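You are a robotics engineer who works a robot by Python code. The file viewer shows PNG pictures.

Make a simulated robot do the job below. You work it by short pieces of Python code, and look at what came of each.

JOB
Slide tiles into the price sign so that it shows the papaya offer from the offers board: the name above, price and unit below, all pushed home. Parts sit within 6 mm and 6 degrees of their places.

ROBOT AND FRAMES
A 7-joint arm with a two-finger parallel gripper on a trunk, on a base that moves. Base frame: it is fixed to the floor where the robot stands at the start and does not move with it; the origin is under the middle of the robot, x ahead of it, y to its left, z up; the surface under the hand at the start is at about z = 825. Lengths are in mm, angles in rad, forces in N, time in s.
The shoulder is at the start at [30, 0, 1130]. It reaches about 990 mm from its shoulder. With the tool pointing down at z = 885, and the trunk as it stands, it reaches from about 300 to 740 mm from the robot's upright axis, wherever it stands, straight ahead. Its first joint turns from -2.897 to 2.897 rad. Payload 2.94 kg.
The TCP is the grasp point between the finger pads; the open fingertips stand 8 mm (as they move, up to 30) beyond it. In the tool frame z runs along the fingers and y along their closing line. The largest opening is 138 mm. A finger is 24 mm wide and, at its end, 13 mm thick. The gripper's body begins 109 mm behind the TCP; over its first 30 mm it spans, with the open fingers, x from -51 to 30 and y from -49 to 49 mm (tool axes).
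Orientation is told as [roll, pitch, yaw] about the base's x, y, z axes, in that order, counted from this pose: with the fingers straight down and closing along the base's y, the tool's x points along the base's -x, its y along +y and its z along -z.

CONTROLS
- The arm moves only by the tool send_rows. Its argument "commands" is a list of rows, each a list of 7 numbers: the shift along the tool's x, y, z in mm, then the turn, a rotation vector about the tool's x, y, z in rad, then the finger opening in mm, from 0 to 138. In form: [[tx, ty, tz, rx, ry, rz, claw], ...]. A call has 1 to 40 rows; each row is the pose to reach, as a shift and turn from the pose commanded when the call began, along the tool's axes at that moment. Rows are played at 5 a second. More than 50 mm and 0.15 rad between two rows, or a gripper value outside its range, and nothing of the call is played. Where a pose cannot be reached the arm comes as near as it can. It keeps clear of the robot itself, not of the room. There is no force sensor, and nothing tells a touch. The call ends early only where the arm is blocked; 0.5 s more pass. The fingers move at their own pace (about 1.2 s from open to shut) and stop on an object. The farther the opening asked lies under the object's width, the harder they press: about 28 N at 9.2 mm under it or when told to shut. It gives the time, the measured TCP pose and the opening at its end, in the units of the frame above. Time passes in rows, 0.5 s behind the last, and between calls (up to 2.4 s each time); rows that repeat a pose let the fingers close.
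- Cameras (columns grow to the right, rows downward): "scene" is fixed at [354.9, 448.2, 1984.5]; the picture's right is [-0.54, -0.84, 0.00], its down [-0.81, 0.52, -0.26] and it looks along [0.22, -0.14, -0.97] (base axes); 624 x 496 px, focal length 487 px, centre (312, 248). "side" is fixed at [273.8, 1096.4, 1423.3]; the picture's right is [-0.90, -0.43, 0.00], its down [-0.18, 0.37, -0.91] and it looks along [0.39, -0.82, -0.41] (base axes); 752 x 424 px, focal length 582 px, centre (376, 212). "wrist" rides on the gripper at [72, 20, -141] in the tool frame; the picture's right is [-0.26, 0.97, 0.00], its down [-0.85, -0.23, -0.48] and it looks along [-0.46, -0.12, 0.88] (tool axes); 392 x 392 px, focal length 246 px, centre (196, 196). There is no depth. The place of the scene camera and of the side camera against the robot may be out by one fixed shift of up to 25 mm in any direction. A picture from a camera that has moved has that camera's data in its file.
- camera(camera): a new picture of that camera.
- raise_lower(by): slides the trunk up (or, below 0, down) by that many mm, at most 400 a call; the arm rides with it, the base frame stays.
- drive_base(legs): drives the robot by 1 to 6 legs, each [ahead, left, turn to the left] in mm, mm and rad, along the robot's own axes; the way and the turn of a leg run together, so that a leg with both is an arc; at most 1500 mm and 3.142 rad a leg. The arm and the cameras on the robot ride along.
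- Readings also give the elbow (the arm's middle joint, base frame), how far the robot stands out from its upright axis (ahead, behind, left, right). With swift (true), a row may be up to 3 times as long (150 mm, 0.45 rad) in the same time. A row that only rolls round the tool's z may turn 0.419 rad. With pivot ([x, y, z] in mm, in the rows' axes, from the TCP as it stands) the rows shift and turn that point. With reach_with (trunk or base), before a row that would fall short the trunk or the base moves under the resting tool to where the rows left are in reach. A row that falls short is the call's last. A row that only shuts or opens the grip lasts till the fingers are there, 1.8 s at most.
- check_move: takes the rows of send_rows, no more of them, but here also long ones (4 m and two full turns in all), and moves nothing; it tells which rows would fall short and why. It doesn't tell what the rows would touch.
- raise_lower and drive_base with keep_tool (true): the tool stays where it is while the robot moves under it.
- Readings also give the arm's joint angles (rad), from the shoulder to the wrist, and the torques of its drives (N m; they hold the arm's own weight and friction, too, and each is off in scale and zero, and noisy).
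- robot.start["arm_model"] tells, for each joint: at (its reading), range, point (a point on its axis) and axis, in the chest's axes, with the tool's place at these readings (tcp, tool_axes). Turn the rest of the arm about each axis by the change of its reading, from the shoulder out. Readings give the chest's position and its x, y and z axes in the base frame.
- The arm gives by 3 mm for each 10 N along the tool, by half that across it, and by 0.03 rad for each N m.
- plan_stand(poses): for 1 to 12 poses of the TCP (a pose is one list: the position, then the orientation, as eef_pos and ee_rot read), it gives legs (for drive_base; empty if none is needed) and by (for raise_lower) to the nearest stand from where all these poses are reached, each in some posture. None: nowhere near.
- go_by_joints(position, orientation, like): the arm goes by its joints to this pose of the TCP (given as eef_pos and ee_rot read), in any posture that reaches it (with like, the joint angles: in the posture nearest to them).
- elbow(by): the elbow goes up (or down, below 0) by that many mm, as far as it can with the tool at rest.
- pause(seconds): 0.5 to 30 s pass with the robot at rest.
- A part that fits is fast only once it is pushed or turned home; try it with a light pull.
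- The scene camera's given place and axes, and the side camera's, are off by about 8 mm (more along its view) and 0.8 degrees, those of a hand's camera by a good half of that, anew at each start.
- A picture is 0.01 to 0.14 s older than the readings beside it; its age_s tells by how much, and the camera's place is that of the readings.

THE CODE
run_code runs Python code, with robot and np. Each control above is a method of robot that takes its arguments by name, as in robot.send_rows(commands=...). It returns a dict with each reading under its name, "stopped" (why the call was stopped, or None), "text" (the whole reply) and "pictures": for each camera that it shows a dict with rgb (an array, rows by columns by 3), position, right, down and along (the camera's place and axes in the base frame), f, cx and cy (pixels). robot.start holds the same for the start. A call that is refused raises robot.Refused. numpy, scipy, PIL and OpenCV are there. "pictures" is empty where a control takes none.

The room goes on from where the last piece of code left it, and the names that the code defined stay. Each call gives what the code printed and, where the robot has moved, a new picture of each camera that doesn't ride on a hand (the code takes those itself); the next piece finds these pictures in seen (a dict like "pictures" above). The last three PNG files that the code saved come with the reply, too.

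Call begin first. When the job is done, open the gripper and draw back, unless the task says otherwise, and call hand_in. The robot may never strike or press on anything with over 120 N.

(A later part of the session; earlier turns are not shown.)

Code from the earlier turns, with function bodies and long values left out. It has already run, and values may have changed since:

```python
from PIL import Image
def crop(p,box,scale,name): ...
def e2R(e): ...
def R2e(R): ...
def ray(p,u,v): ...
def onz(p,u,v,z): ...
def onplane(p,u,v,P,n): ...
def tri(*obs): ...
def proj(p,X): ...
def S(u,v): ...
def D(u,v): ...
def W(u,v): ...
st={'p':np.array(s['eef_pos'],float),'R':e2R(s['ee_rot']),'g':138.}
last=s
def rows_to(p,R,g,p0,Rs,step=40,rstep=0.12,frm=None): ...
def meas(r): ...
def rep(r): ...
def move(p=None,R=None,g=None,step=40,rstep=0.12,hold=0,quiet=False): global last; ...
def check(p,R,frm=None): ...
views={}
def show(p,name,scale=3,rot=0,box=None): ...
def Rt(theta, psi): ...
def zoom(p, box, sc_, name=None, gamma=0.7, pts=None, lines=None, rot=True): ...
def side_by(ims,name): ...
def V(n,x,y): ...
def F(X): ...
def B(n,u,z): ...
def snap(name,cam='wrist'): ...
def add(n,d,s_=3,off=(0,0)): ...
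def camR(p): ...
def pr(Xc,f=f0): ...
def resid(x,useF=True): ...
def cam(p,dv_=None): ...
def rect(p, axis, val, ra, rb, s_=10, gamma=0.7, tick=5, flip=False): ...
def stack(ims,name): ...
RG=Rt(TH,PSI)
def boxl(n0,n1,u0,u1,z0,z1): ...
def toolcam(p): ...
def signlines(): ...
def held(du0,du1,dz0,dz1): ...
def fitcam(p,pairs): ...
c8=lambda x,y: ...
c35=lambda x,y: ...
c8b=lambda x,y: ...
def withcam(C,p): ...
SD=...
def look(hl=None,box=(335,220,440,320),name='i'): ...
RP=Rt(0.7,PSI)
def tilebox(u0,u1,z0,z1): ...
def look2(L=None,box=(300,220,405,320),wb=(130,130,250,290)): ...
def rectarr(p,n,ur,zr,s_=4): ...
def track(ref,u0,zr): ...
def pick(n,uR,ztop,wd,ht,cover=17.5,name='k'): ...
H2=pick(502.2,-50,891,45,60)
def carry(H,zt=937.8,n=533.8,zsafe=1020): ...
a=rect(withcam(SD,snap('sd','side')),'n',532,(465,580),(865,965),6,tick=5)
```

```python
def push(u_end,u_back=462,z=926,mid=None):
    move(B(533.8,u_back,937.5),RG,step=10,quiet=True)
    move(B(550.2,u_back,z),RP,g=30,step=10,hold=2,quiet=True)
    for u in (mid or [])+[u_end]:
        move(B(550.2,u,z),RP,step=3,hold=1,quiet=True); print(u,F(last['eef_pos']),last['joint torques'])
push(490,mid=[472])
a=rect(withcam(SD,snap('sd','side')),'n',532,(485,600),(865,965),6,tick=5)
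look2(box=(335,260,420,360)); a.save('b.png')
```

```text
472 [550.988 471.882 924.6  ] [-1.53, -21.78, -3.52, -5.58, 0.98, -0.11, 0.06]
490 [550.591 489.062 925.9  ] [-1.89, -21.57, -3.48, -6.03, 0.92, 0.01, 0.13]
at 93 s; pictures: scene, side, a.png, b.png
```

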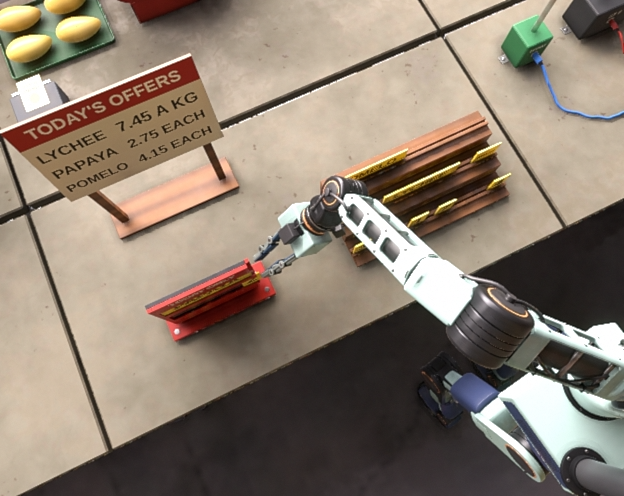

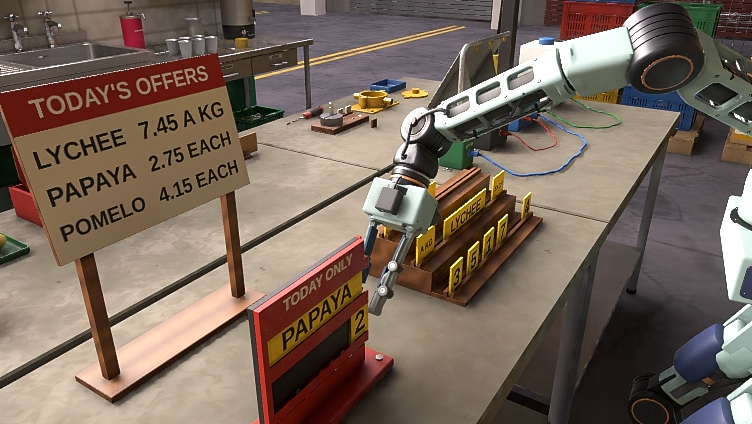

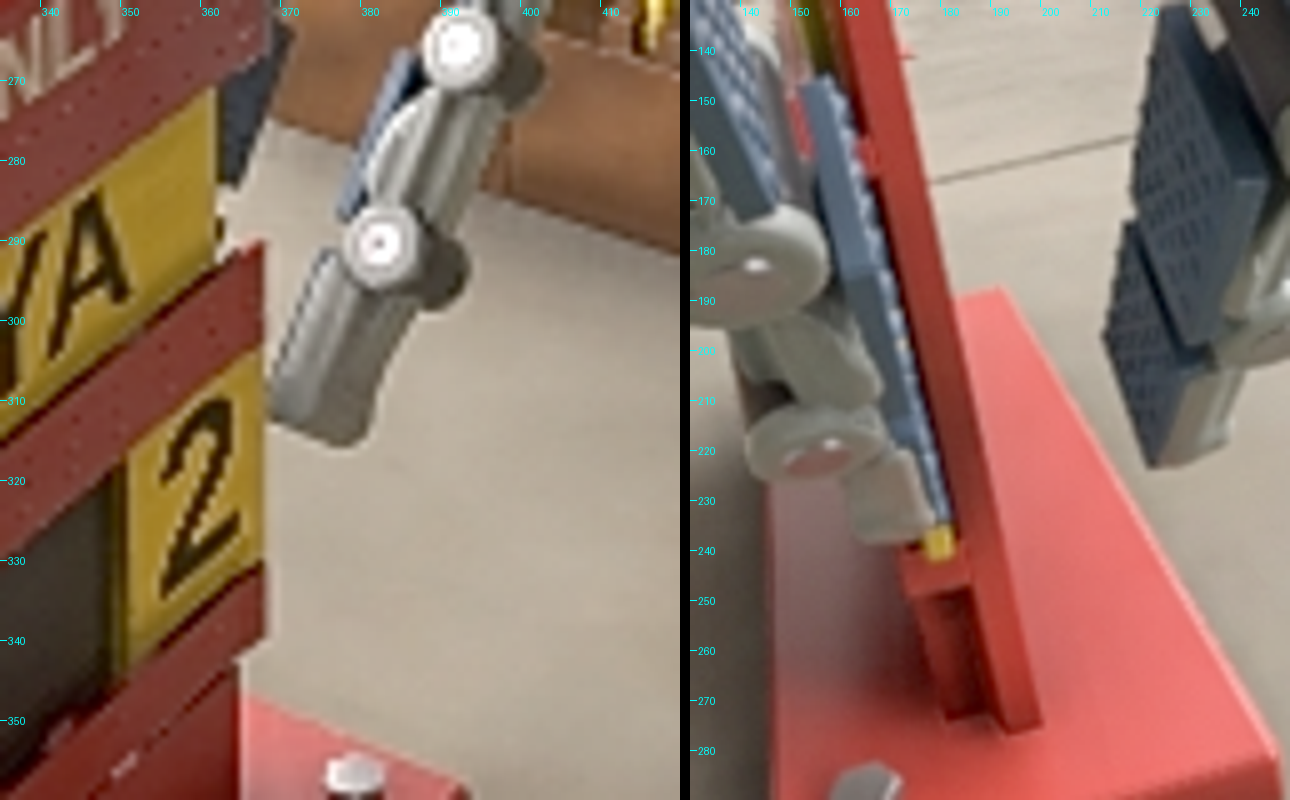

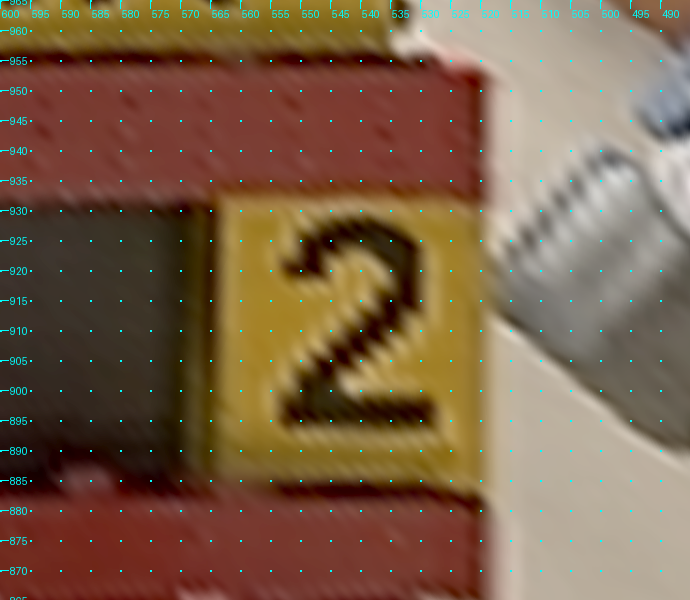

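```python
move(B(550.2,508,922),RP,step=3,hold=1); print(last['joint torques'])
a=rect(withcam(SD,snap('sd','side')),'n',532,(485,600),(865,965),6,tick=5); a.save('c.png')
def leave():
    n,u,z=F(st['p'])
    move(B(n,470,z),RP,step=10,quiet=True)
    move(B(530,430,1040),RG,g=20,quiet=True)
def hover(n,uR,ztop,name,wd=45):
    move(B(n,uR-7,1040),RG,quiet=True)
    move(B(n,uR-7,ztop+39),RG,step=25,hold=2)
    pv=snap(name); p=toolcam(pv)
    zoom(p,(110,100,290,392),3,'a.png',lines=boxl(n-2,n+2,uR,uR+wd,ztop-50,ztop))
    stack([rect(q,'z',ztop,(round(uR)-50,round(uR)+90),(round(n)-12,round(n)+12),8,tick=5) for q in (p,cam(pv))],'b.png')
leave(); hover(502.5,25,891,'d7a')
```

```text
t 94.9 pos [608.6, 436.5, 922.7] rot [0.0, -0.701, 1.451] gap 30.0 q [-0.826, 1.075, -0.707, 1.253, -1.627, -1.089, 1.335] stopped None
  err [ 0.58  -0.645  0.7  ] [ 0.001 -0.     0.002]
[-1.95, -22.28, -3.35, -5.86, 0.99, -0.01, 0.13]
t 101.6 pos [500.3, -45.4, 929.7] rot [-0.002, -0.499, 1.448] gap 19.7 q [-0.319, 0.831, -0.937, 1.827, -1.988, -1.344, 0.555] stopped None
  err [-0.647 -2.013 -0.3  ] [-0.001 -0.002 -0.002]
at 102 s; pictures: scene, side, c.png, a.png, b.png
```

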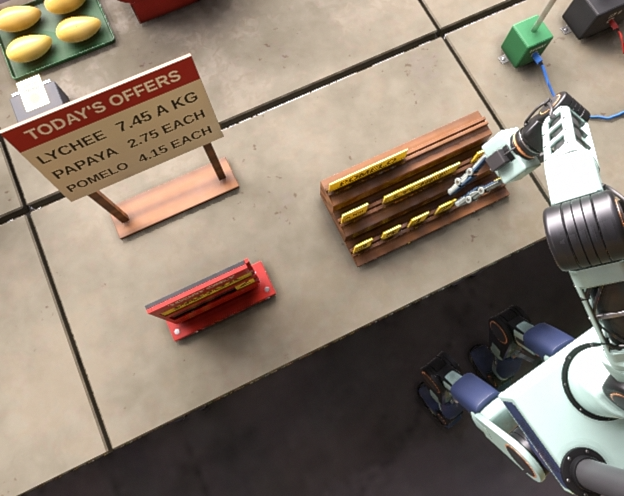

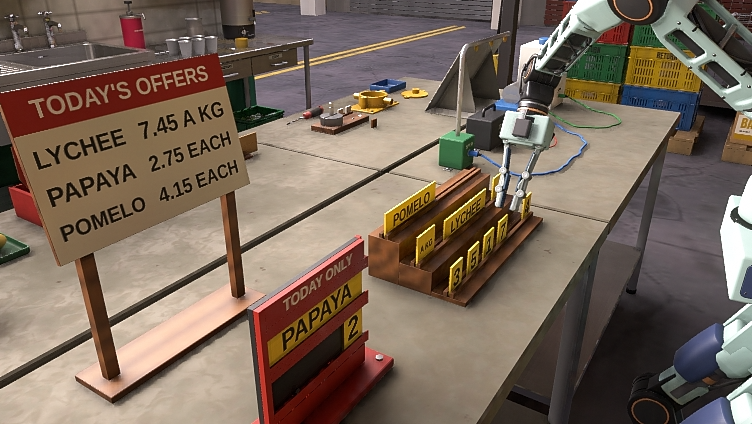

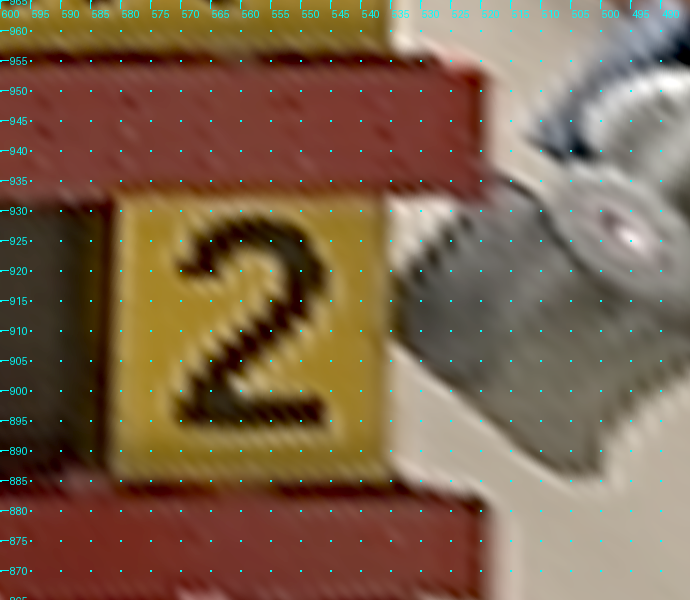

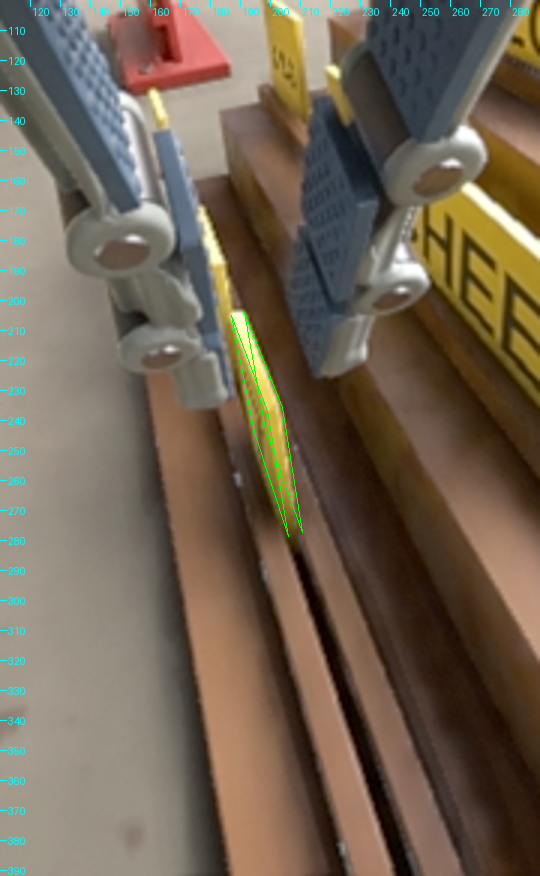

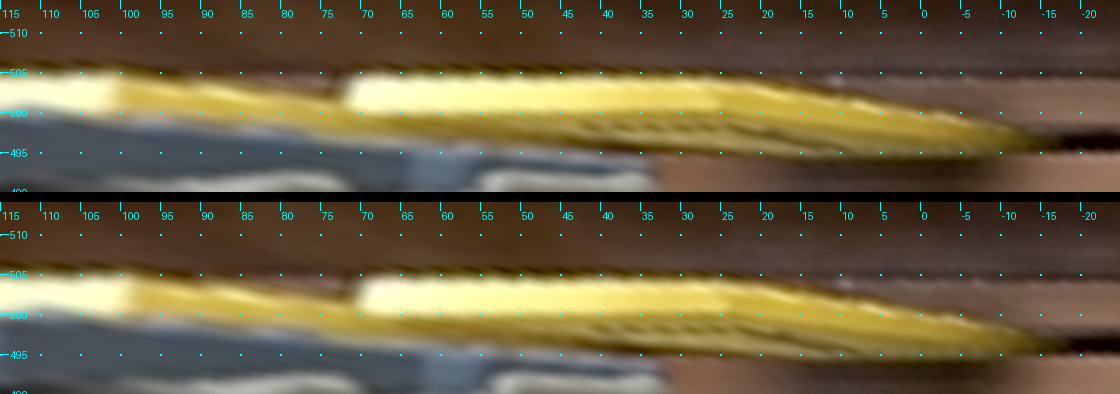

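```python
H7=pick(502.2,25.2,891,45,60,cover=17); 
Image.open('a.png').resize((1000,576)).save('c.png')
carry(H7,zt=937.5)
look(H7,box=(335,260,420,360))
rect(withcam(SD,views['sd']),'n',532,(455,590),(865,965),6,tick=5).save('b.png')
```

```text
t 104.1 pos [499.2, -45.1, 887.5] rot [0.0, -0.499, 1.447] gap 4.1 q [-0.291, 0.915, -0.894, 1.834, -1.915, -1.306, 0.487] stopped None
  err [-1.425 -1.551  0.5  ] [-0.001  0.    -0.002]
t 105.1 pos [499.6, -44.1, 912.1] rot [-0.002, -0.499, 1.448] gap 4.1 q [-0.311, 0.866, -0.922, 1.834, -1.955, -1.326, 0.525] stopped None
  err [-1.025 -0.551  1.1  ] [-0.001 -0.002 -0.002]
t 112.1 pos [587.7, 397.8, 936.8] rot [-0.002, -0.499, 1.448] gap 4.1 q [-0.915, 1.011, -0.817, 1.306, -1.84, -1.121, 1.478] stopped None
  err [ 0.882 -1.245 -0.7  ] [-0.001 -0.002 -0.002]
at 112 s; pictures: scene, side, c.png, a.png, b.png
```

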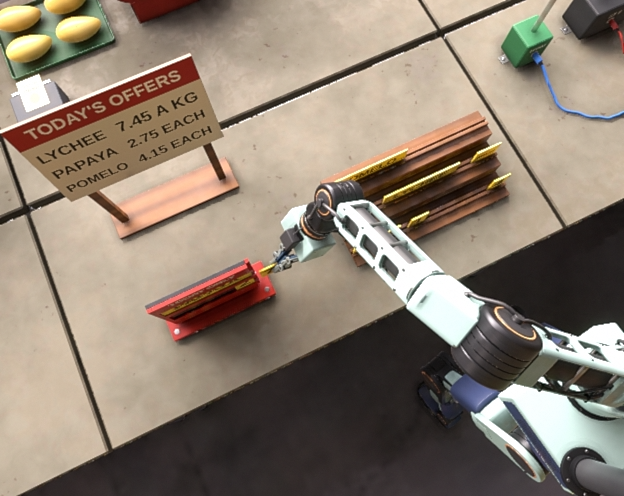

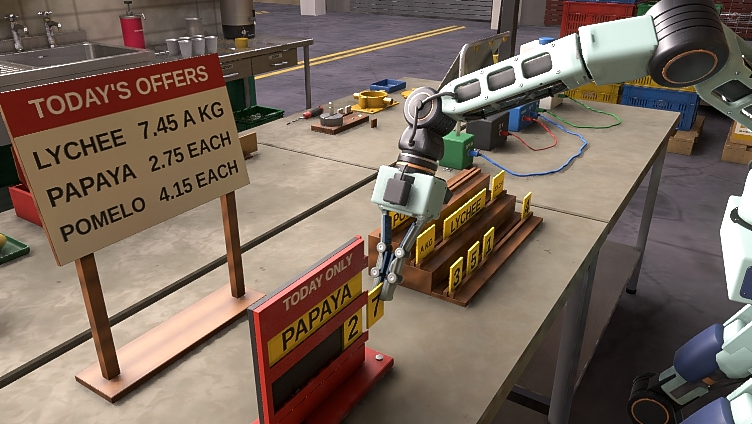

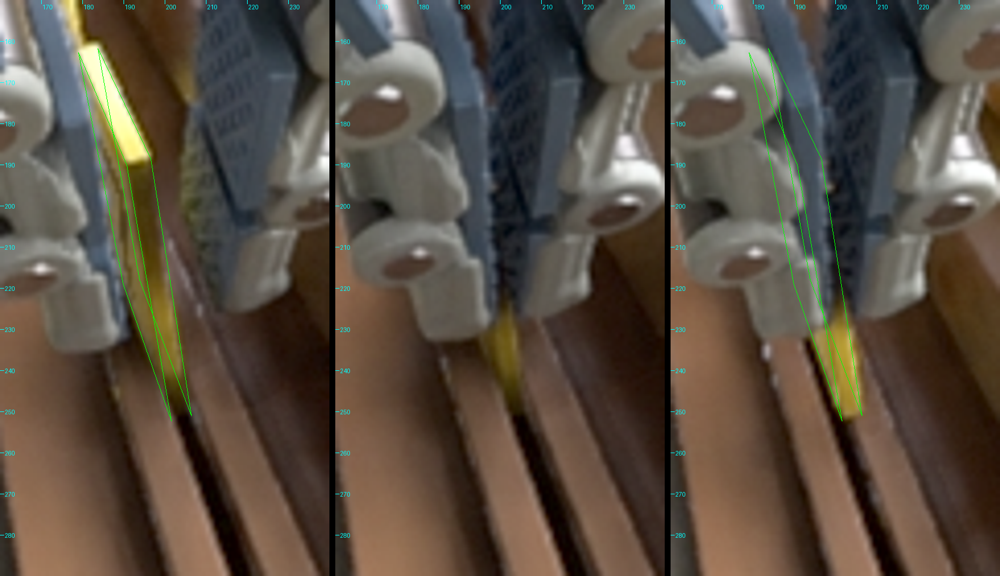

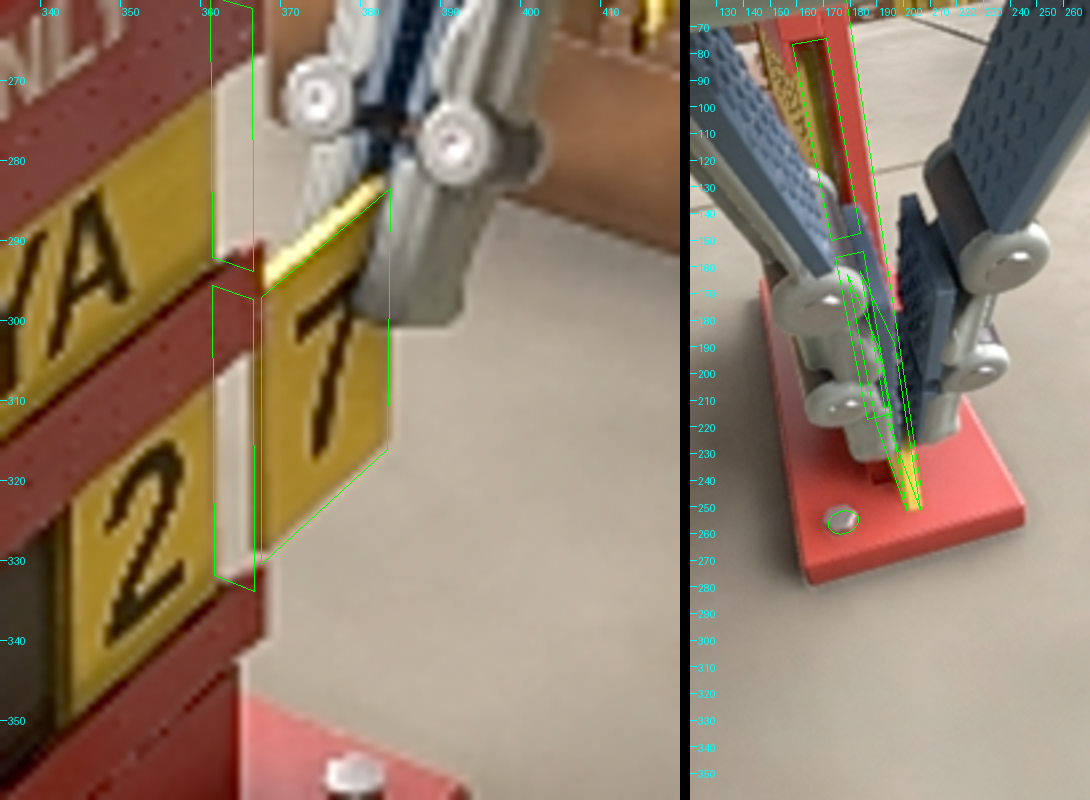

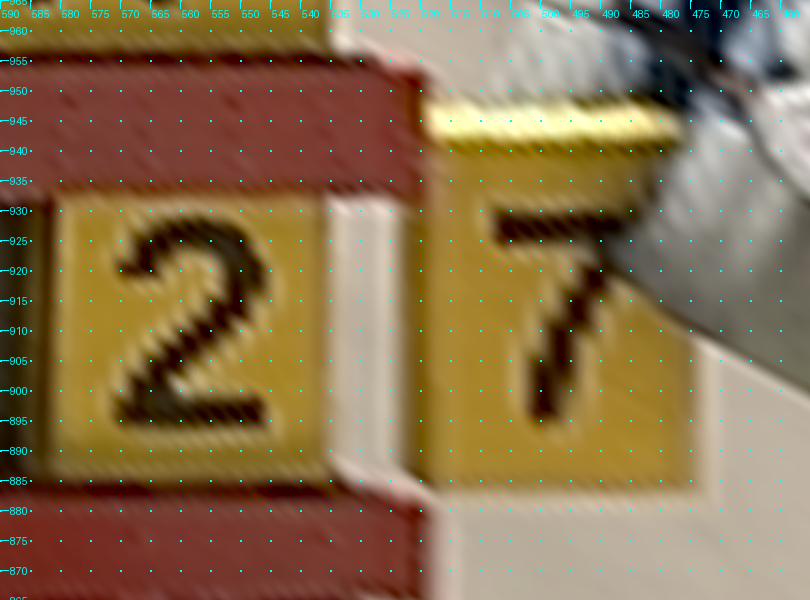

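```python
def low(u0=485,u1=760,s_=4): return rect(withcam(SD,snap('sd','side')),'n',532,(u0,u1),(870,960),s_,tick=10)
move(B(533.8,484,937.5),RG,step=2.5,hold=1); print(last['joint torques']); a=low()
move(B(533.8,500.7,937.5),RG,step=2.5,hold=1); print(last['joint torques']); b=low()
stack([a,b],'b.png')
look(H7,box=(335,260,420,360))
```

```text
t 114.0 pos [588.6, 414.6, 937.3] rot [0.0, -0.499, 1.45] gap 4.1 q [-0.918, 1.033, -0.813, 1.251, -1.843, -1.124, 1.525] stopped None
  err [-0.217 -0.723 -0.2  ] [-0.001  0.     0.001]
[-1.22, -21.95, -4.45, -5.66, 0.85, 0.66, 0.13]
t 115.7 pos [590.4, 431.7, 937.5] rot [-0.002, -0.499, 1.448] gap 4.1 q [-0.923, 1.056, -0.812, 1.199, -1.848, -1.122, 1.573] stopped None
  err [-0.453 -0.198  0.   ] [-0.001 -0.002 -0.002]
[-1.7, -22.99, -4.17, -5.88, 0.91, 0.49, 0.04]
at 116 s; pictures: scene, side, b.png, a.png
```

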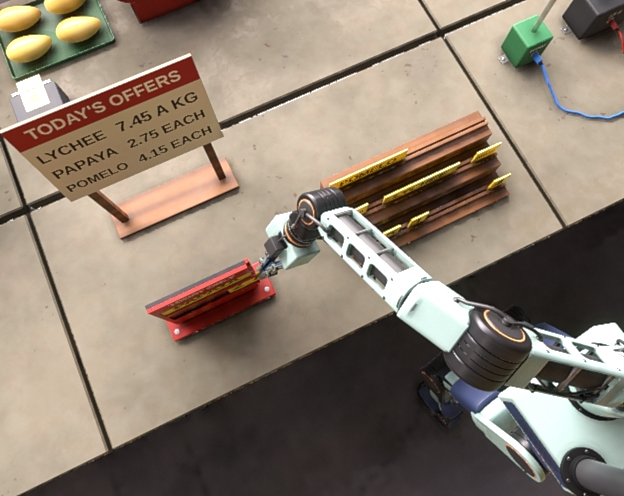

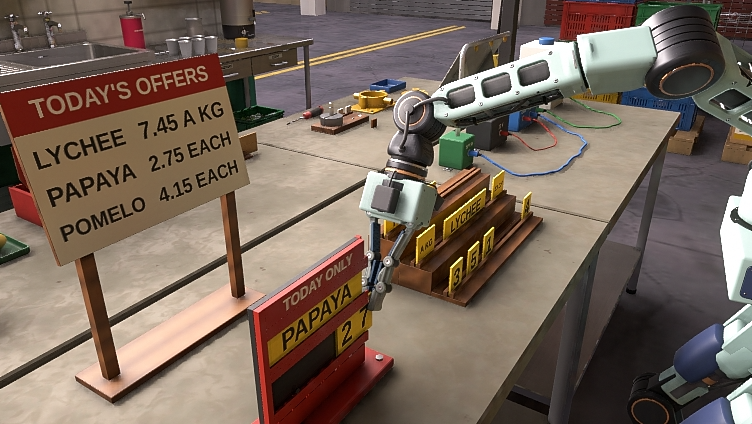

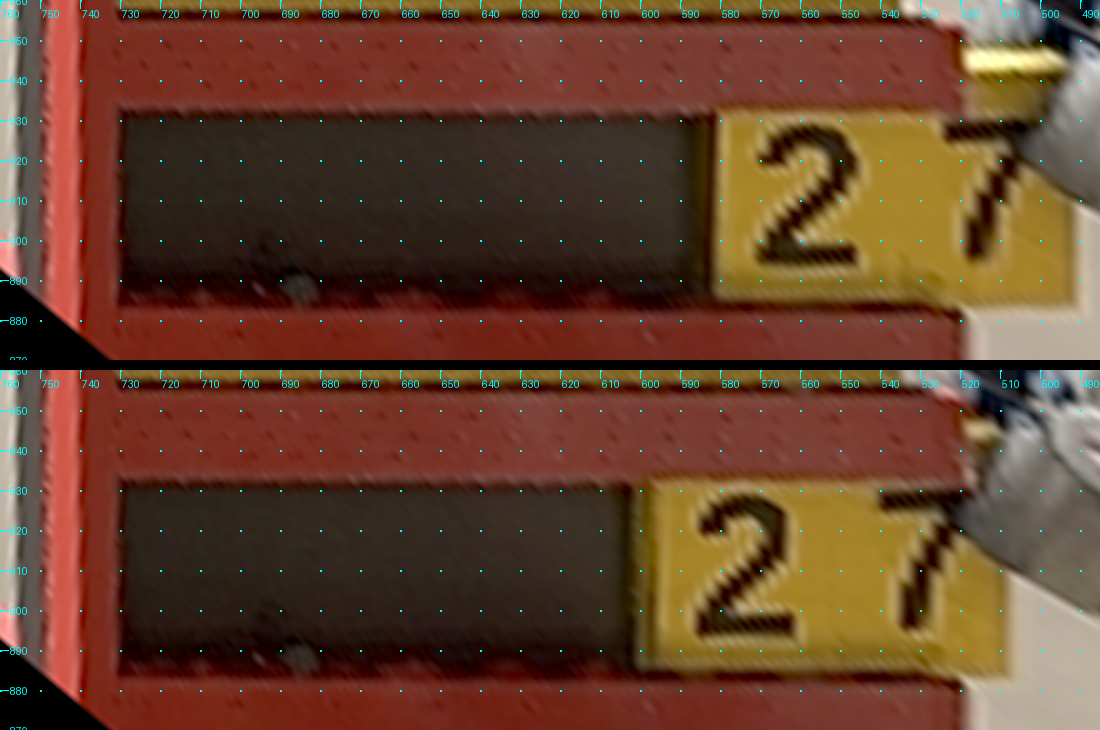

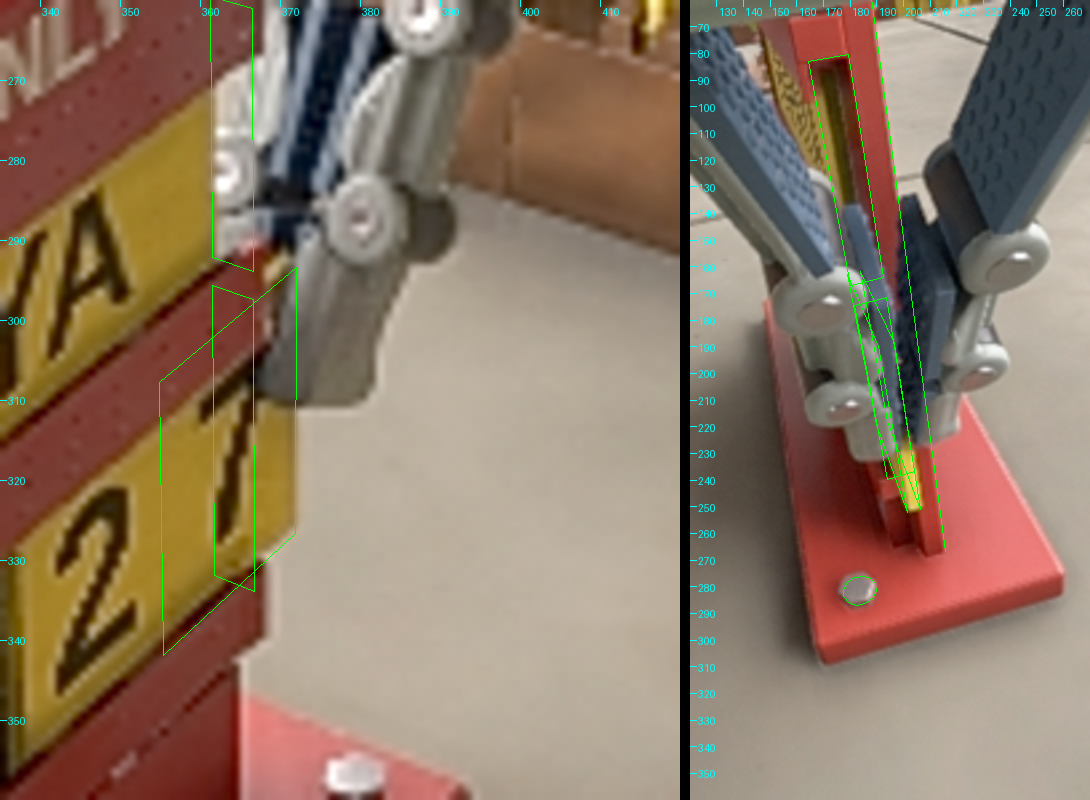

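```python
move(g=13,hold=2); a=low()
push(490,mid=[472],z=924); b=low()
move(B(550.2,508,922),RP,step=3,hold=1); print(last['joint torques']); c=low()
stack([a,b,c],'c.png')
```

```text
t 116.9 pos [590.4, 431.7, 937.5] rot [-0.002, -0.499, 1.448] gap 12.8 q [-0.923, 1.054, -0.812, 1.201, -1.848, -1.122, 1.571] stopped None
  err [-0.453 -0.198  0.   ] [-0.001 -0.002 -0.002]
472 [550.589 471.027 922.7  ] [-1.24, -21.38, -3.11, -5.89, 0.96, -0.23, 0.11]
490 [551.249 489.445 924.3  ] [-1.83, -21.89, -3.47, -6.01, 0.95, -0.04, 0.1]
t 123.8 pos [608.7, 435.8, 922.0] rot [0.0, -0.703, 1.448] gap 29.9 q [-0.822, 1.073, -0.7, 1.251, -1.634, -1.086, 1.339] stopped None
  err [ 0.68  -1.345  0.   ] [ 0.003 -0.    -0.001]
[-2.16, -22.83, -3.26, -6.02, 0.97, 0.04, 0.07]
at 124 s; pictures: scene, side, c.png
```

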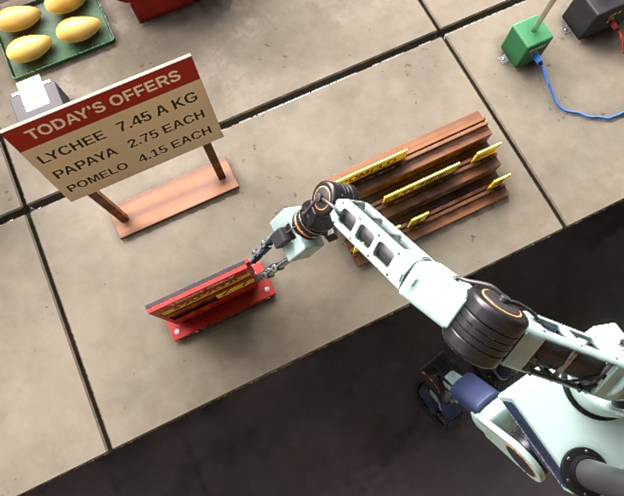

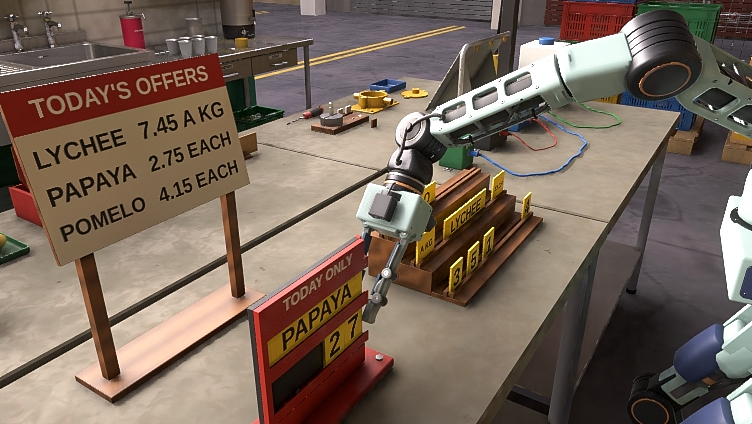

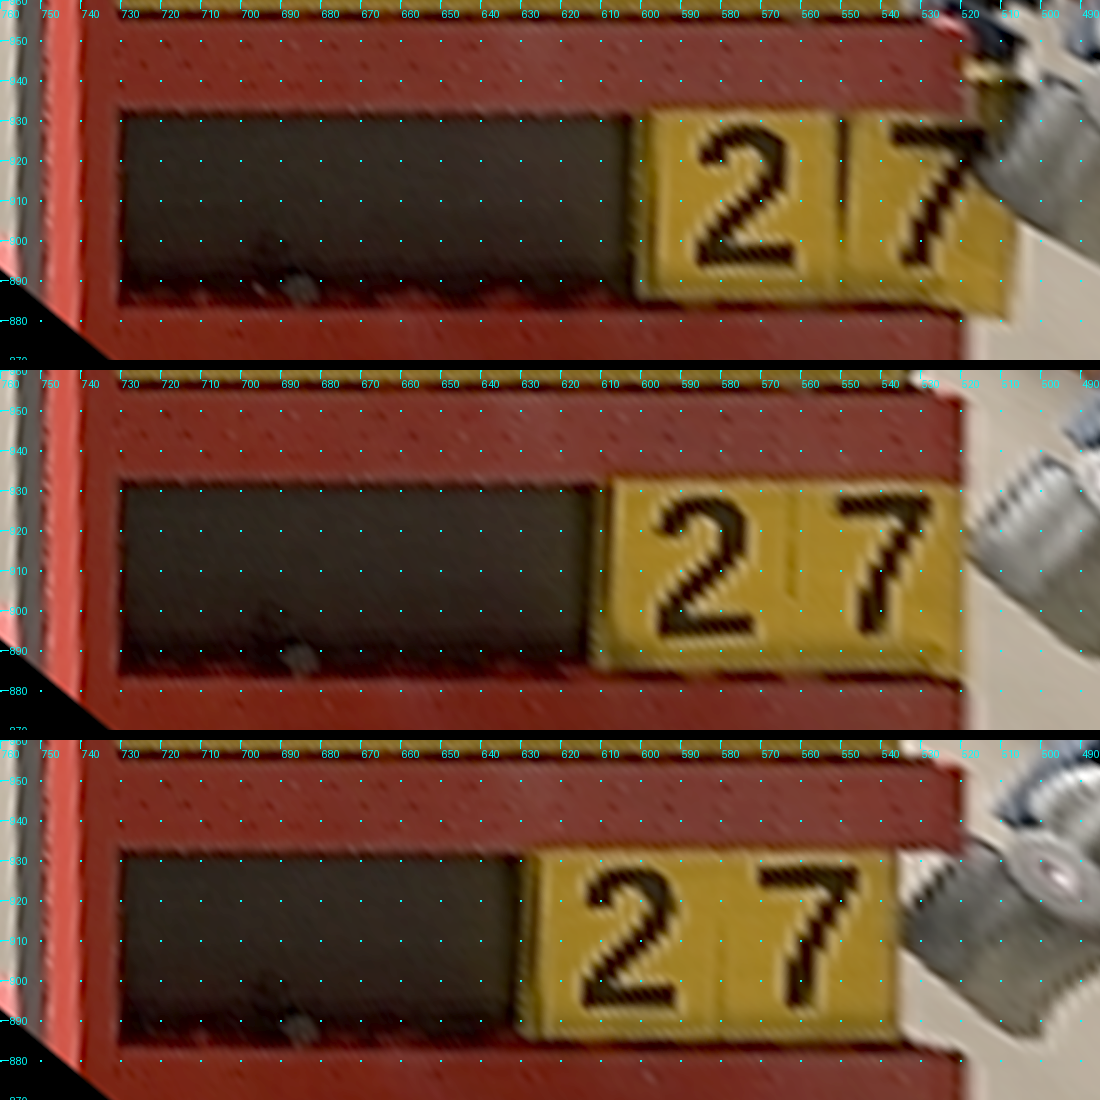

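```python
leave(); hover(502.7,175,891,'d5a')
```

```text
t 129.6 pos [519.7, 103.8, 930.7] rot [-0.003, -0.504, 1.448] gap 20.0 q [-0.627, 0.785, -0.909, 1.874, -1.892, -1.213, 0.784] stopped None
  err [ 0.27 -1.67  0.7 ] [ 0.004 -0.003 -0.002]
at 130 s; pictures: scene, side, a.png, b.png
```

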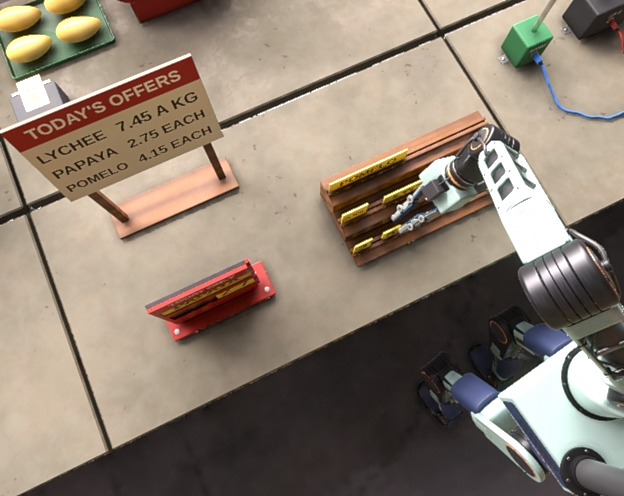

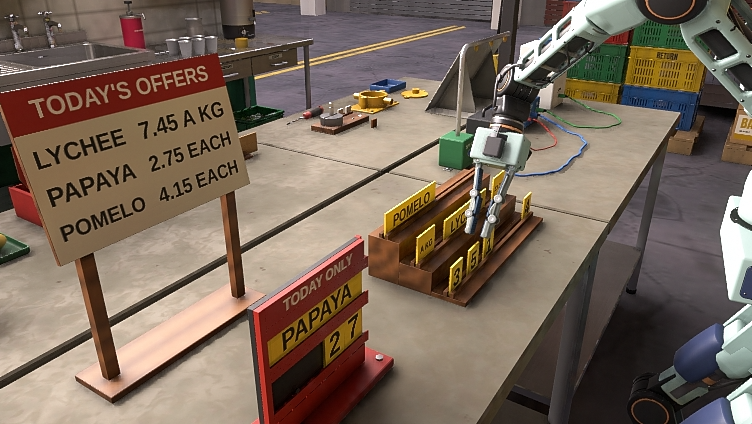

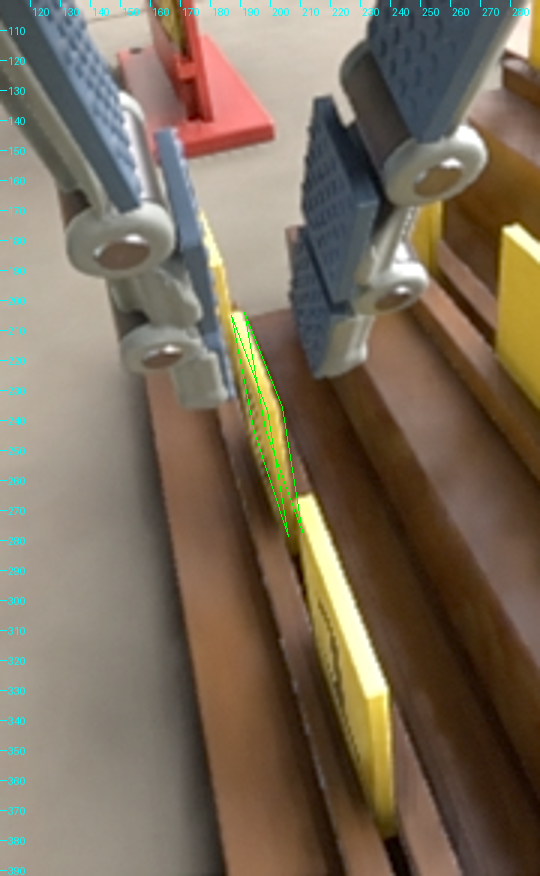

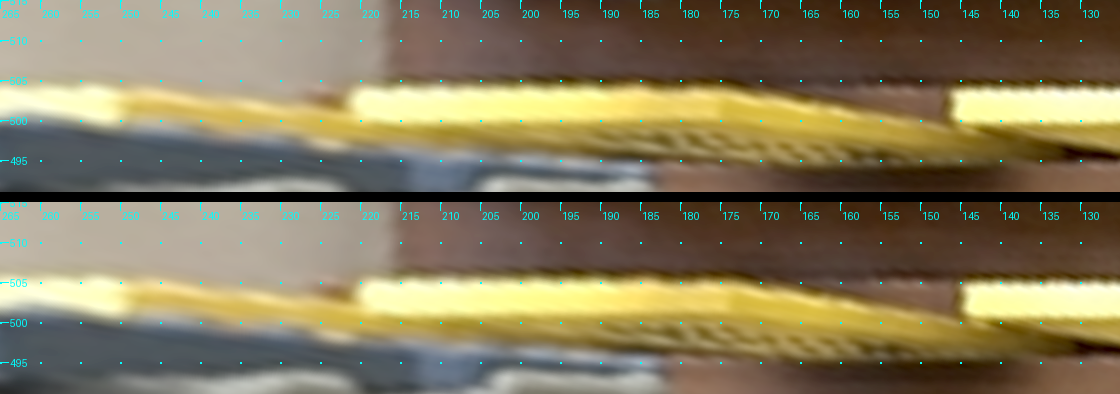

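```python
H5=pick(502.2,175.2,891,45,60,cover=17.5); 
Image.open('a.png').resize((1000,576)).save('c.png')
carry(H5,zt=937.5)
look(H5,box=(335,260,420,360))
rect(withcam(SD,views['sd']),'n',532,(455,590),(865,965),6,tick=5).save('b.png')
```

```text
t 132.1 pos [518.4, 104.1, 887.3] rot [-0.001, -0.504, 1.448] gap 3.8 q [-0.586, 0.859, -0.845, 1.881, -1.819, -1.169, 0.712] stopped None
  err [-0.57  -1.729  0.3  ] [ 0.004 -0.001 -0.001]
t 133.1 pos [519.8, 104.5, 910.5] rot [-0.003, -0.504, 1.448] gap 3.8 q [-0.606, 0.812, -0.874, 1.881, -1.864, -1.187, 0.754] stopped None
  err [ 0.83  -1.329 -0.5  ] [ 0.004 -0.003 -0.002]
t 139.3 pos [586.1, 398.3, 938.1] rot [-0.003, -0.504, 1.448] gap 3.8 q [-0.916, 1.014, -0.824, 1.302, -1.831, -1.126, 1.478] stopped None
  err [-0.779 -1.241  0.6  ] [ 0.004 -0.003 -0.002]
at 139 s; pictures: scene, side, c.png, a.png, b.png
```

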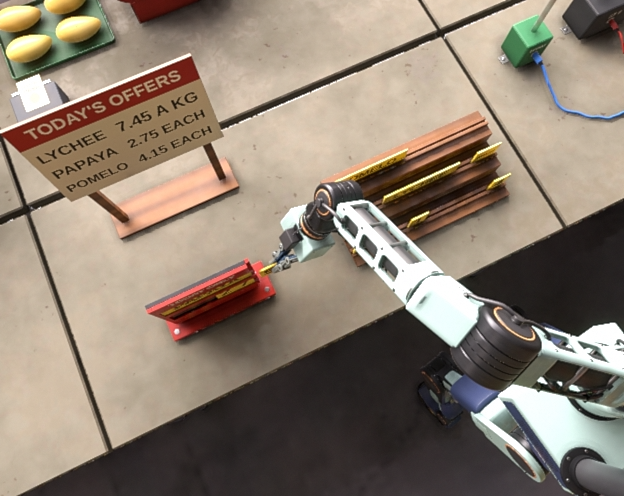

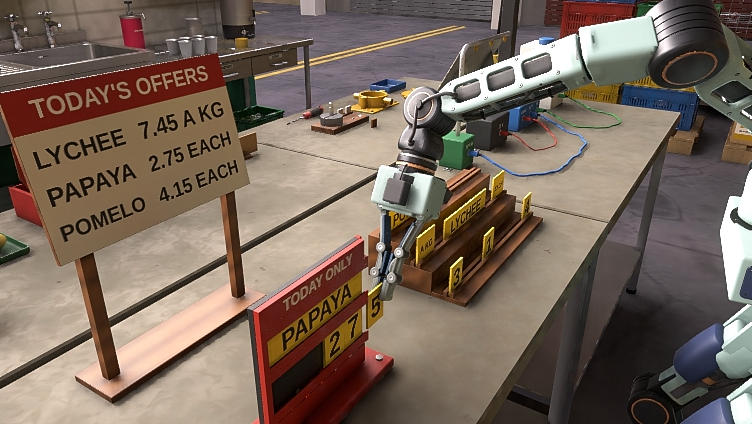

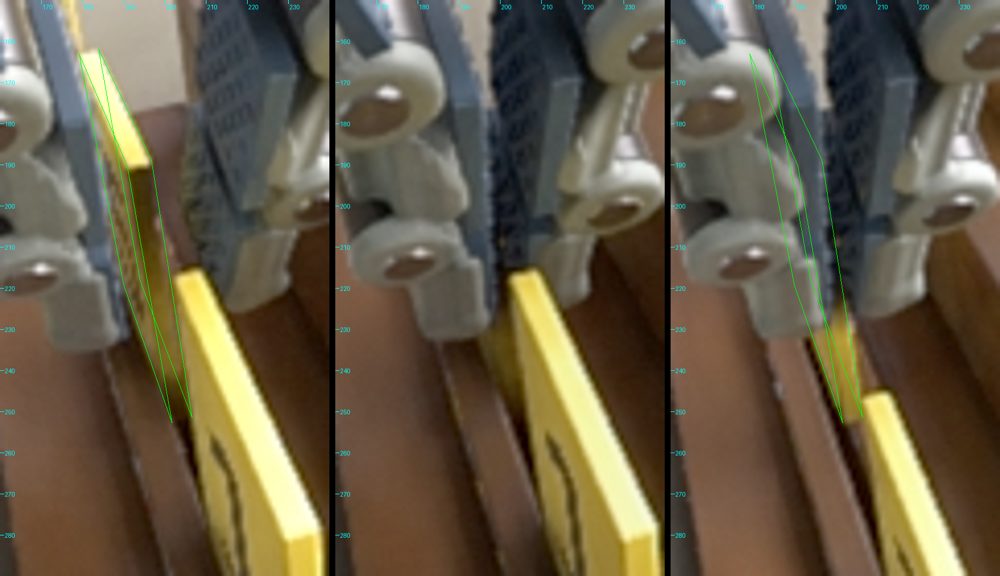

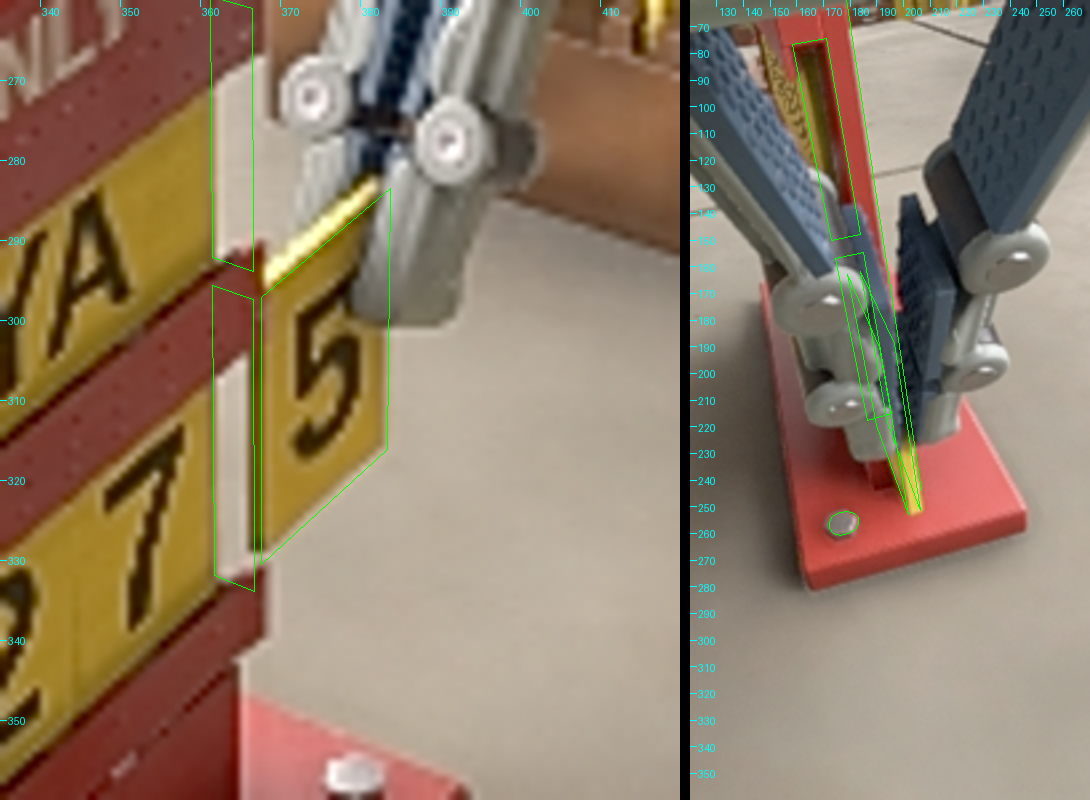

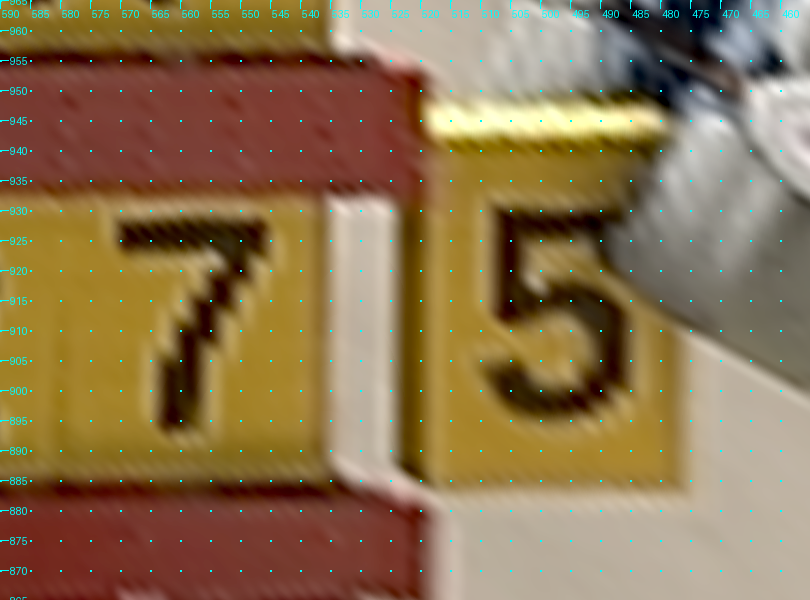

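```python
move(B(533.8,484,937.5),RG,step=2.5,hold=1); print(last['joint torques']); a=low()
move(B(533.8,500.5,937.5),RG,step=2.5,hold=1); print(last['joint torques']); b=low()
stack([a,b],'b.png')
```

```text
t 141.0 pos [588.5, 414.6, 936.6] rot [-0.001, -0.504, 1.448] gap 3.8 q [-0.922, 1.035, -0.82, 1.255, -1.834, -1.126, 1.52] stopped None
  err [-0.317 -0.723 -0.9  ] [ 0.004 -0.001 -0.001]
[-1.05, -21.75, -4.26, -6.2, 0.81, 0.39, 0.14]
t 142.7 pos [590.6, 430.1, 938.6] rot [-0.003, -0.504, 1.448] gap 3.8 q [-0.925, 1.054, -0.819, 1.204, -1.838, -1.126, 1.566] stopped None
  err [-0.228 -1.6    1.1  ] [ 0.004 -0.003 -0.002]
[-1.71, -22.51, -4.29, -5.96, 0.83, 0.45, 0.1]
at 143 s; pictures: scene, side, b.png
```

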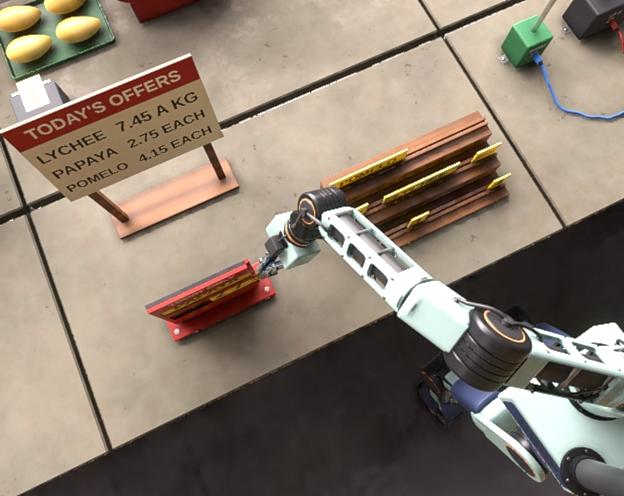

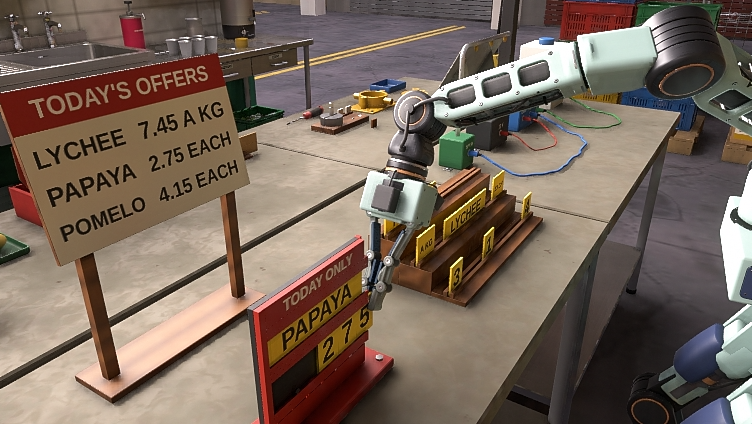

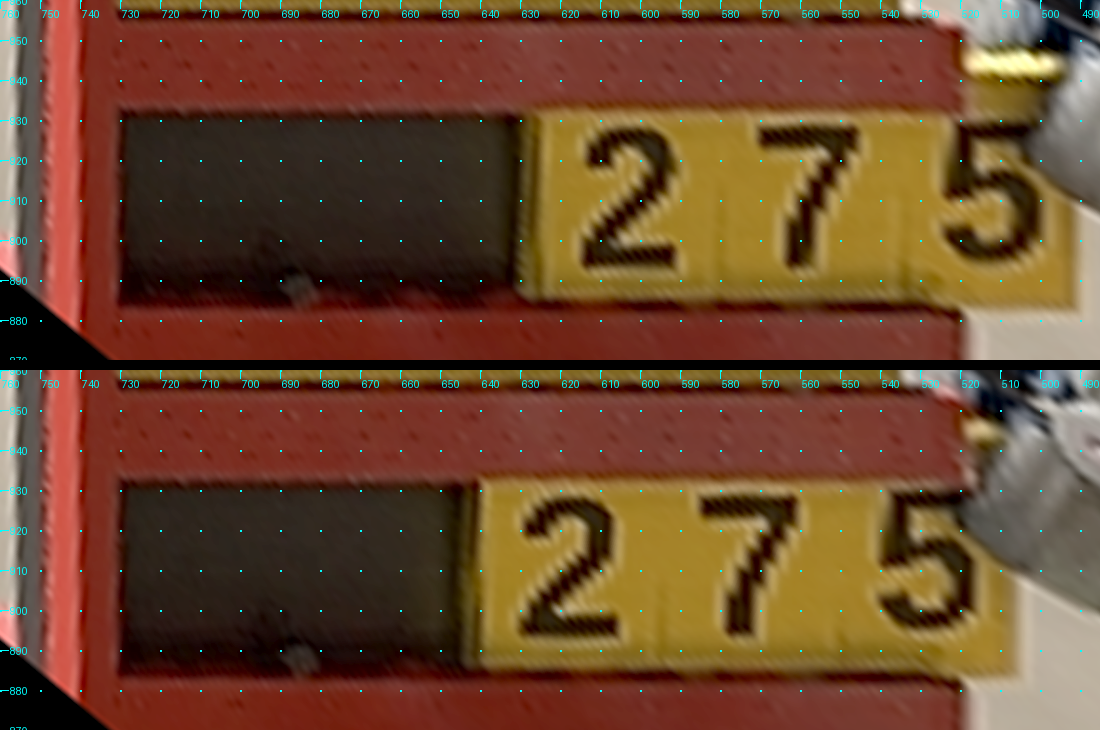

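```python
move(B(533.8,501.3,937.5),RG,quiet=True)
move(g=13,hold=2); a=low()
push(490,mid=[472],z=924); b=low()
move(B(550.2,508,922),RP,step=3,hold=1); print(last['joint torques']); c=low()
stack([a,b,c],'c.png')
leave(); hover(572,-125,931,'ea',wd=65)
```

```text
t 144.1 pos [590.8, 431.6, 938.6] rot [-0.003, -0.504, 1.448] gap 12.9 q [-0.925, 1.056, -0.817, 1.199, -1.84, -1.127, 1.567] stopped None
  err [-0.126 -0.894  1.1  ] [ 0.004 -0.003 -0.002]
472 [551.021 469.972 925.4  ] [-1.52, -21.35, -3.37, -6.09, 0.86, -0.17, 0.14]
490 [550.727 488.776 925.1  ] [-1.35, -21.67, -3.21, -6.29, 0.88, -0.12, 0.17]
t 150.9 pos [608.0, 436.4, 922.3] rot [-0.001, -0.699, 1.45] gap 29.9 q [-0.813, 1.066, -0.684, 1.248, -1.651, -1.079, 1.342] stopped None
  err [-0.02  -0.745  0.3  ] [-0.001 -0.001  0.001]
[-1.99, -22.61, -3.06, -6.19, 0.99, 0.02, 0.12]
t 158.1 pos [552.5, -201.2, 971.2] rot [0.003, -0.502, 1.443] gap 20.1 q [0.094, 0.993, -0.897, 1.285, -2.063, -1.618, 0.628] stopped None
  err [ 0.856 -0.46   1.2  ] [ 0.002  0.002 -0.004]
at 158 s; pictures: scene, side, c.png, a.png, b.png
```

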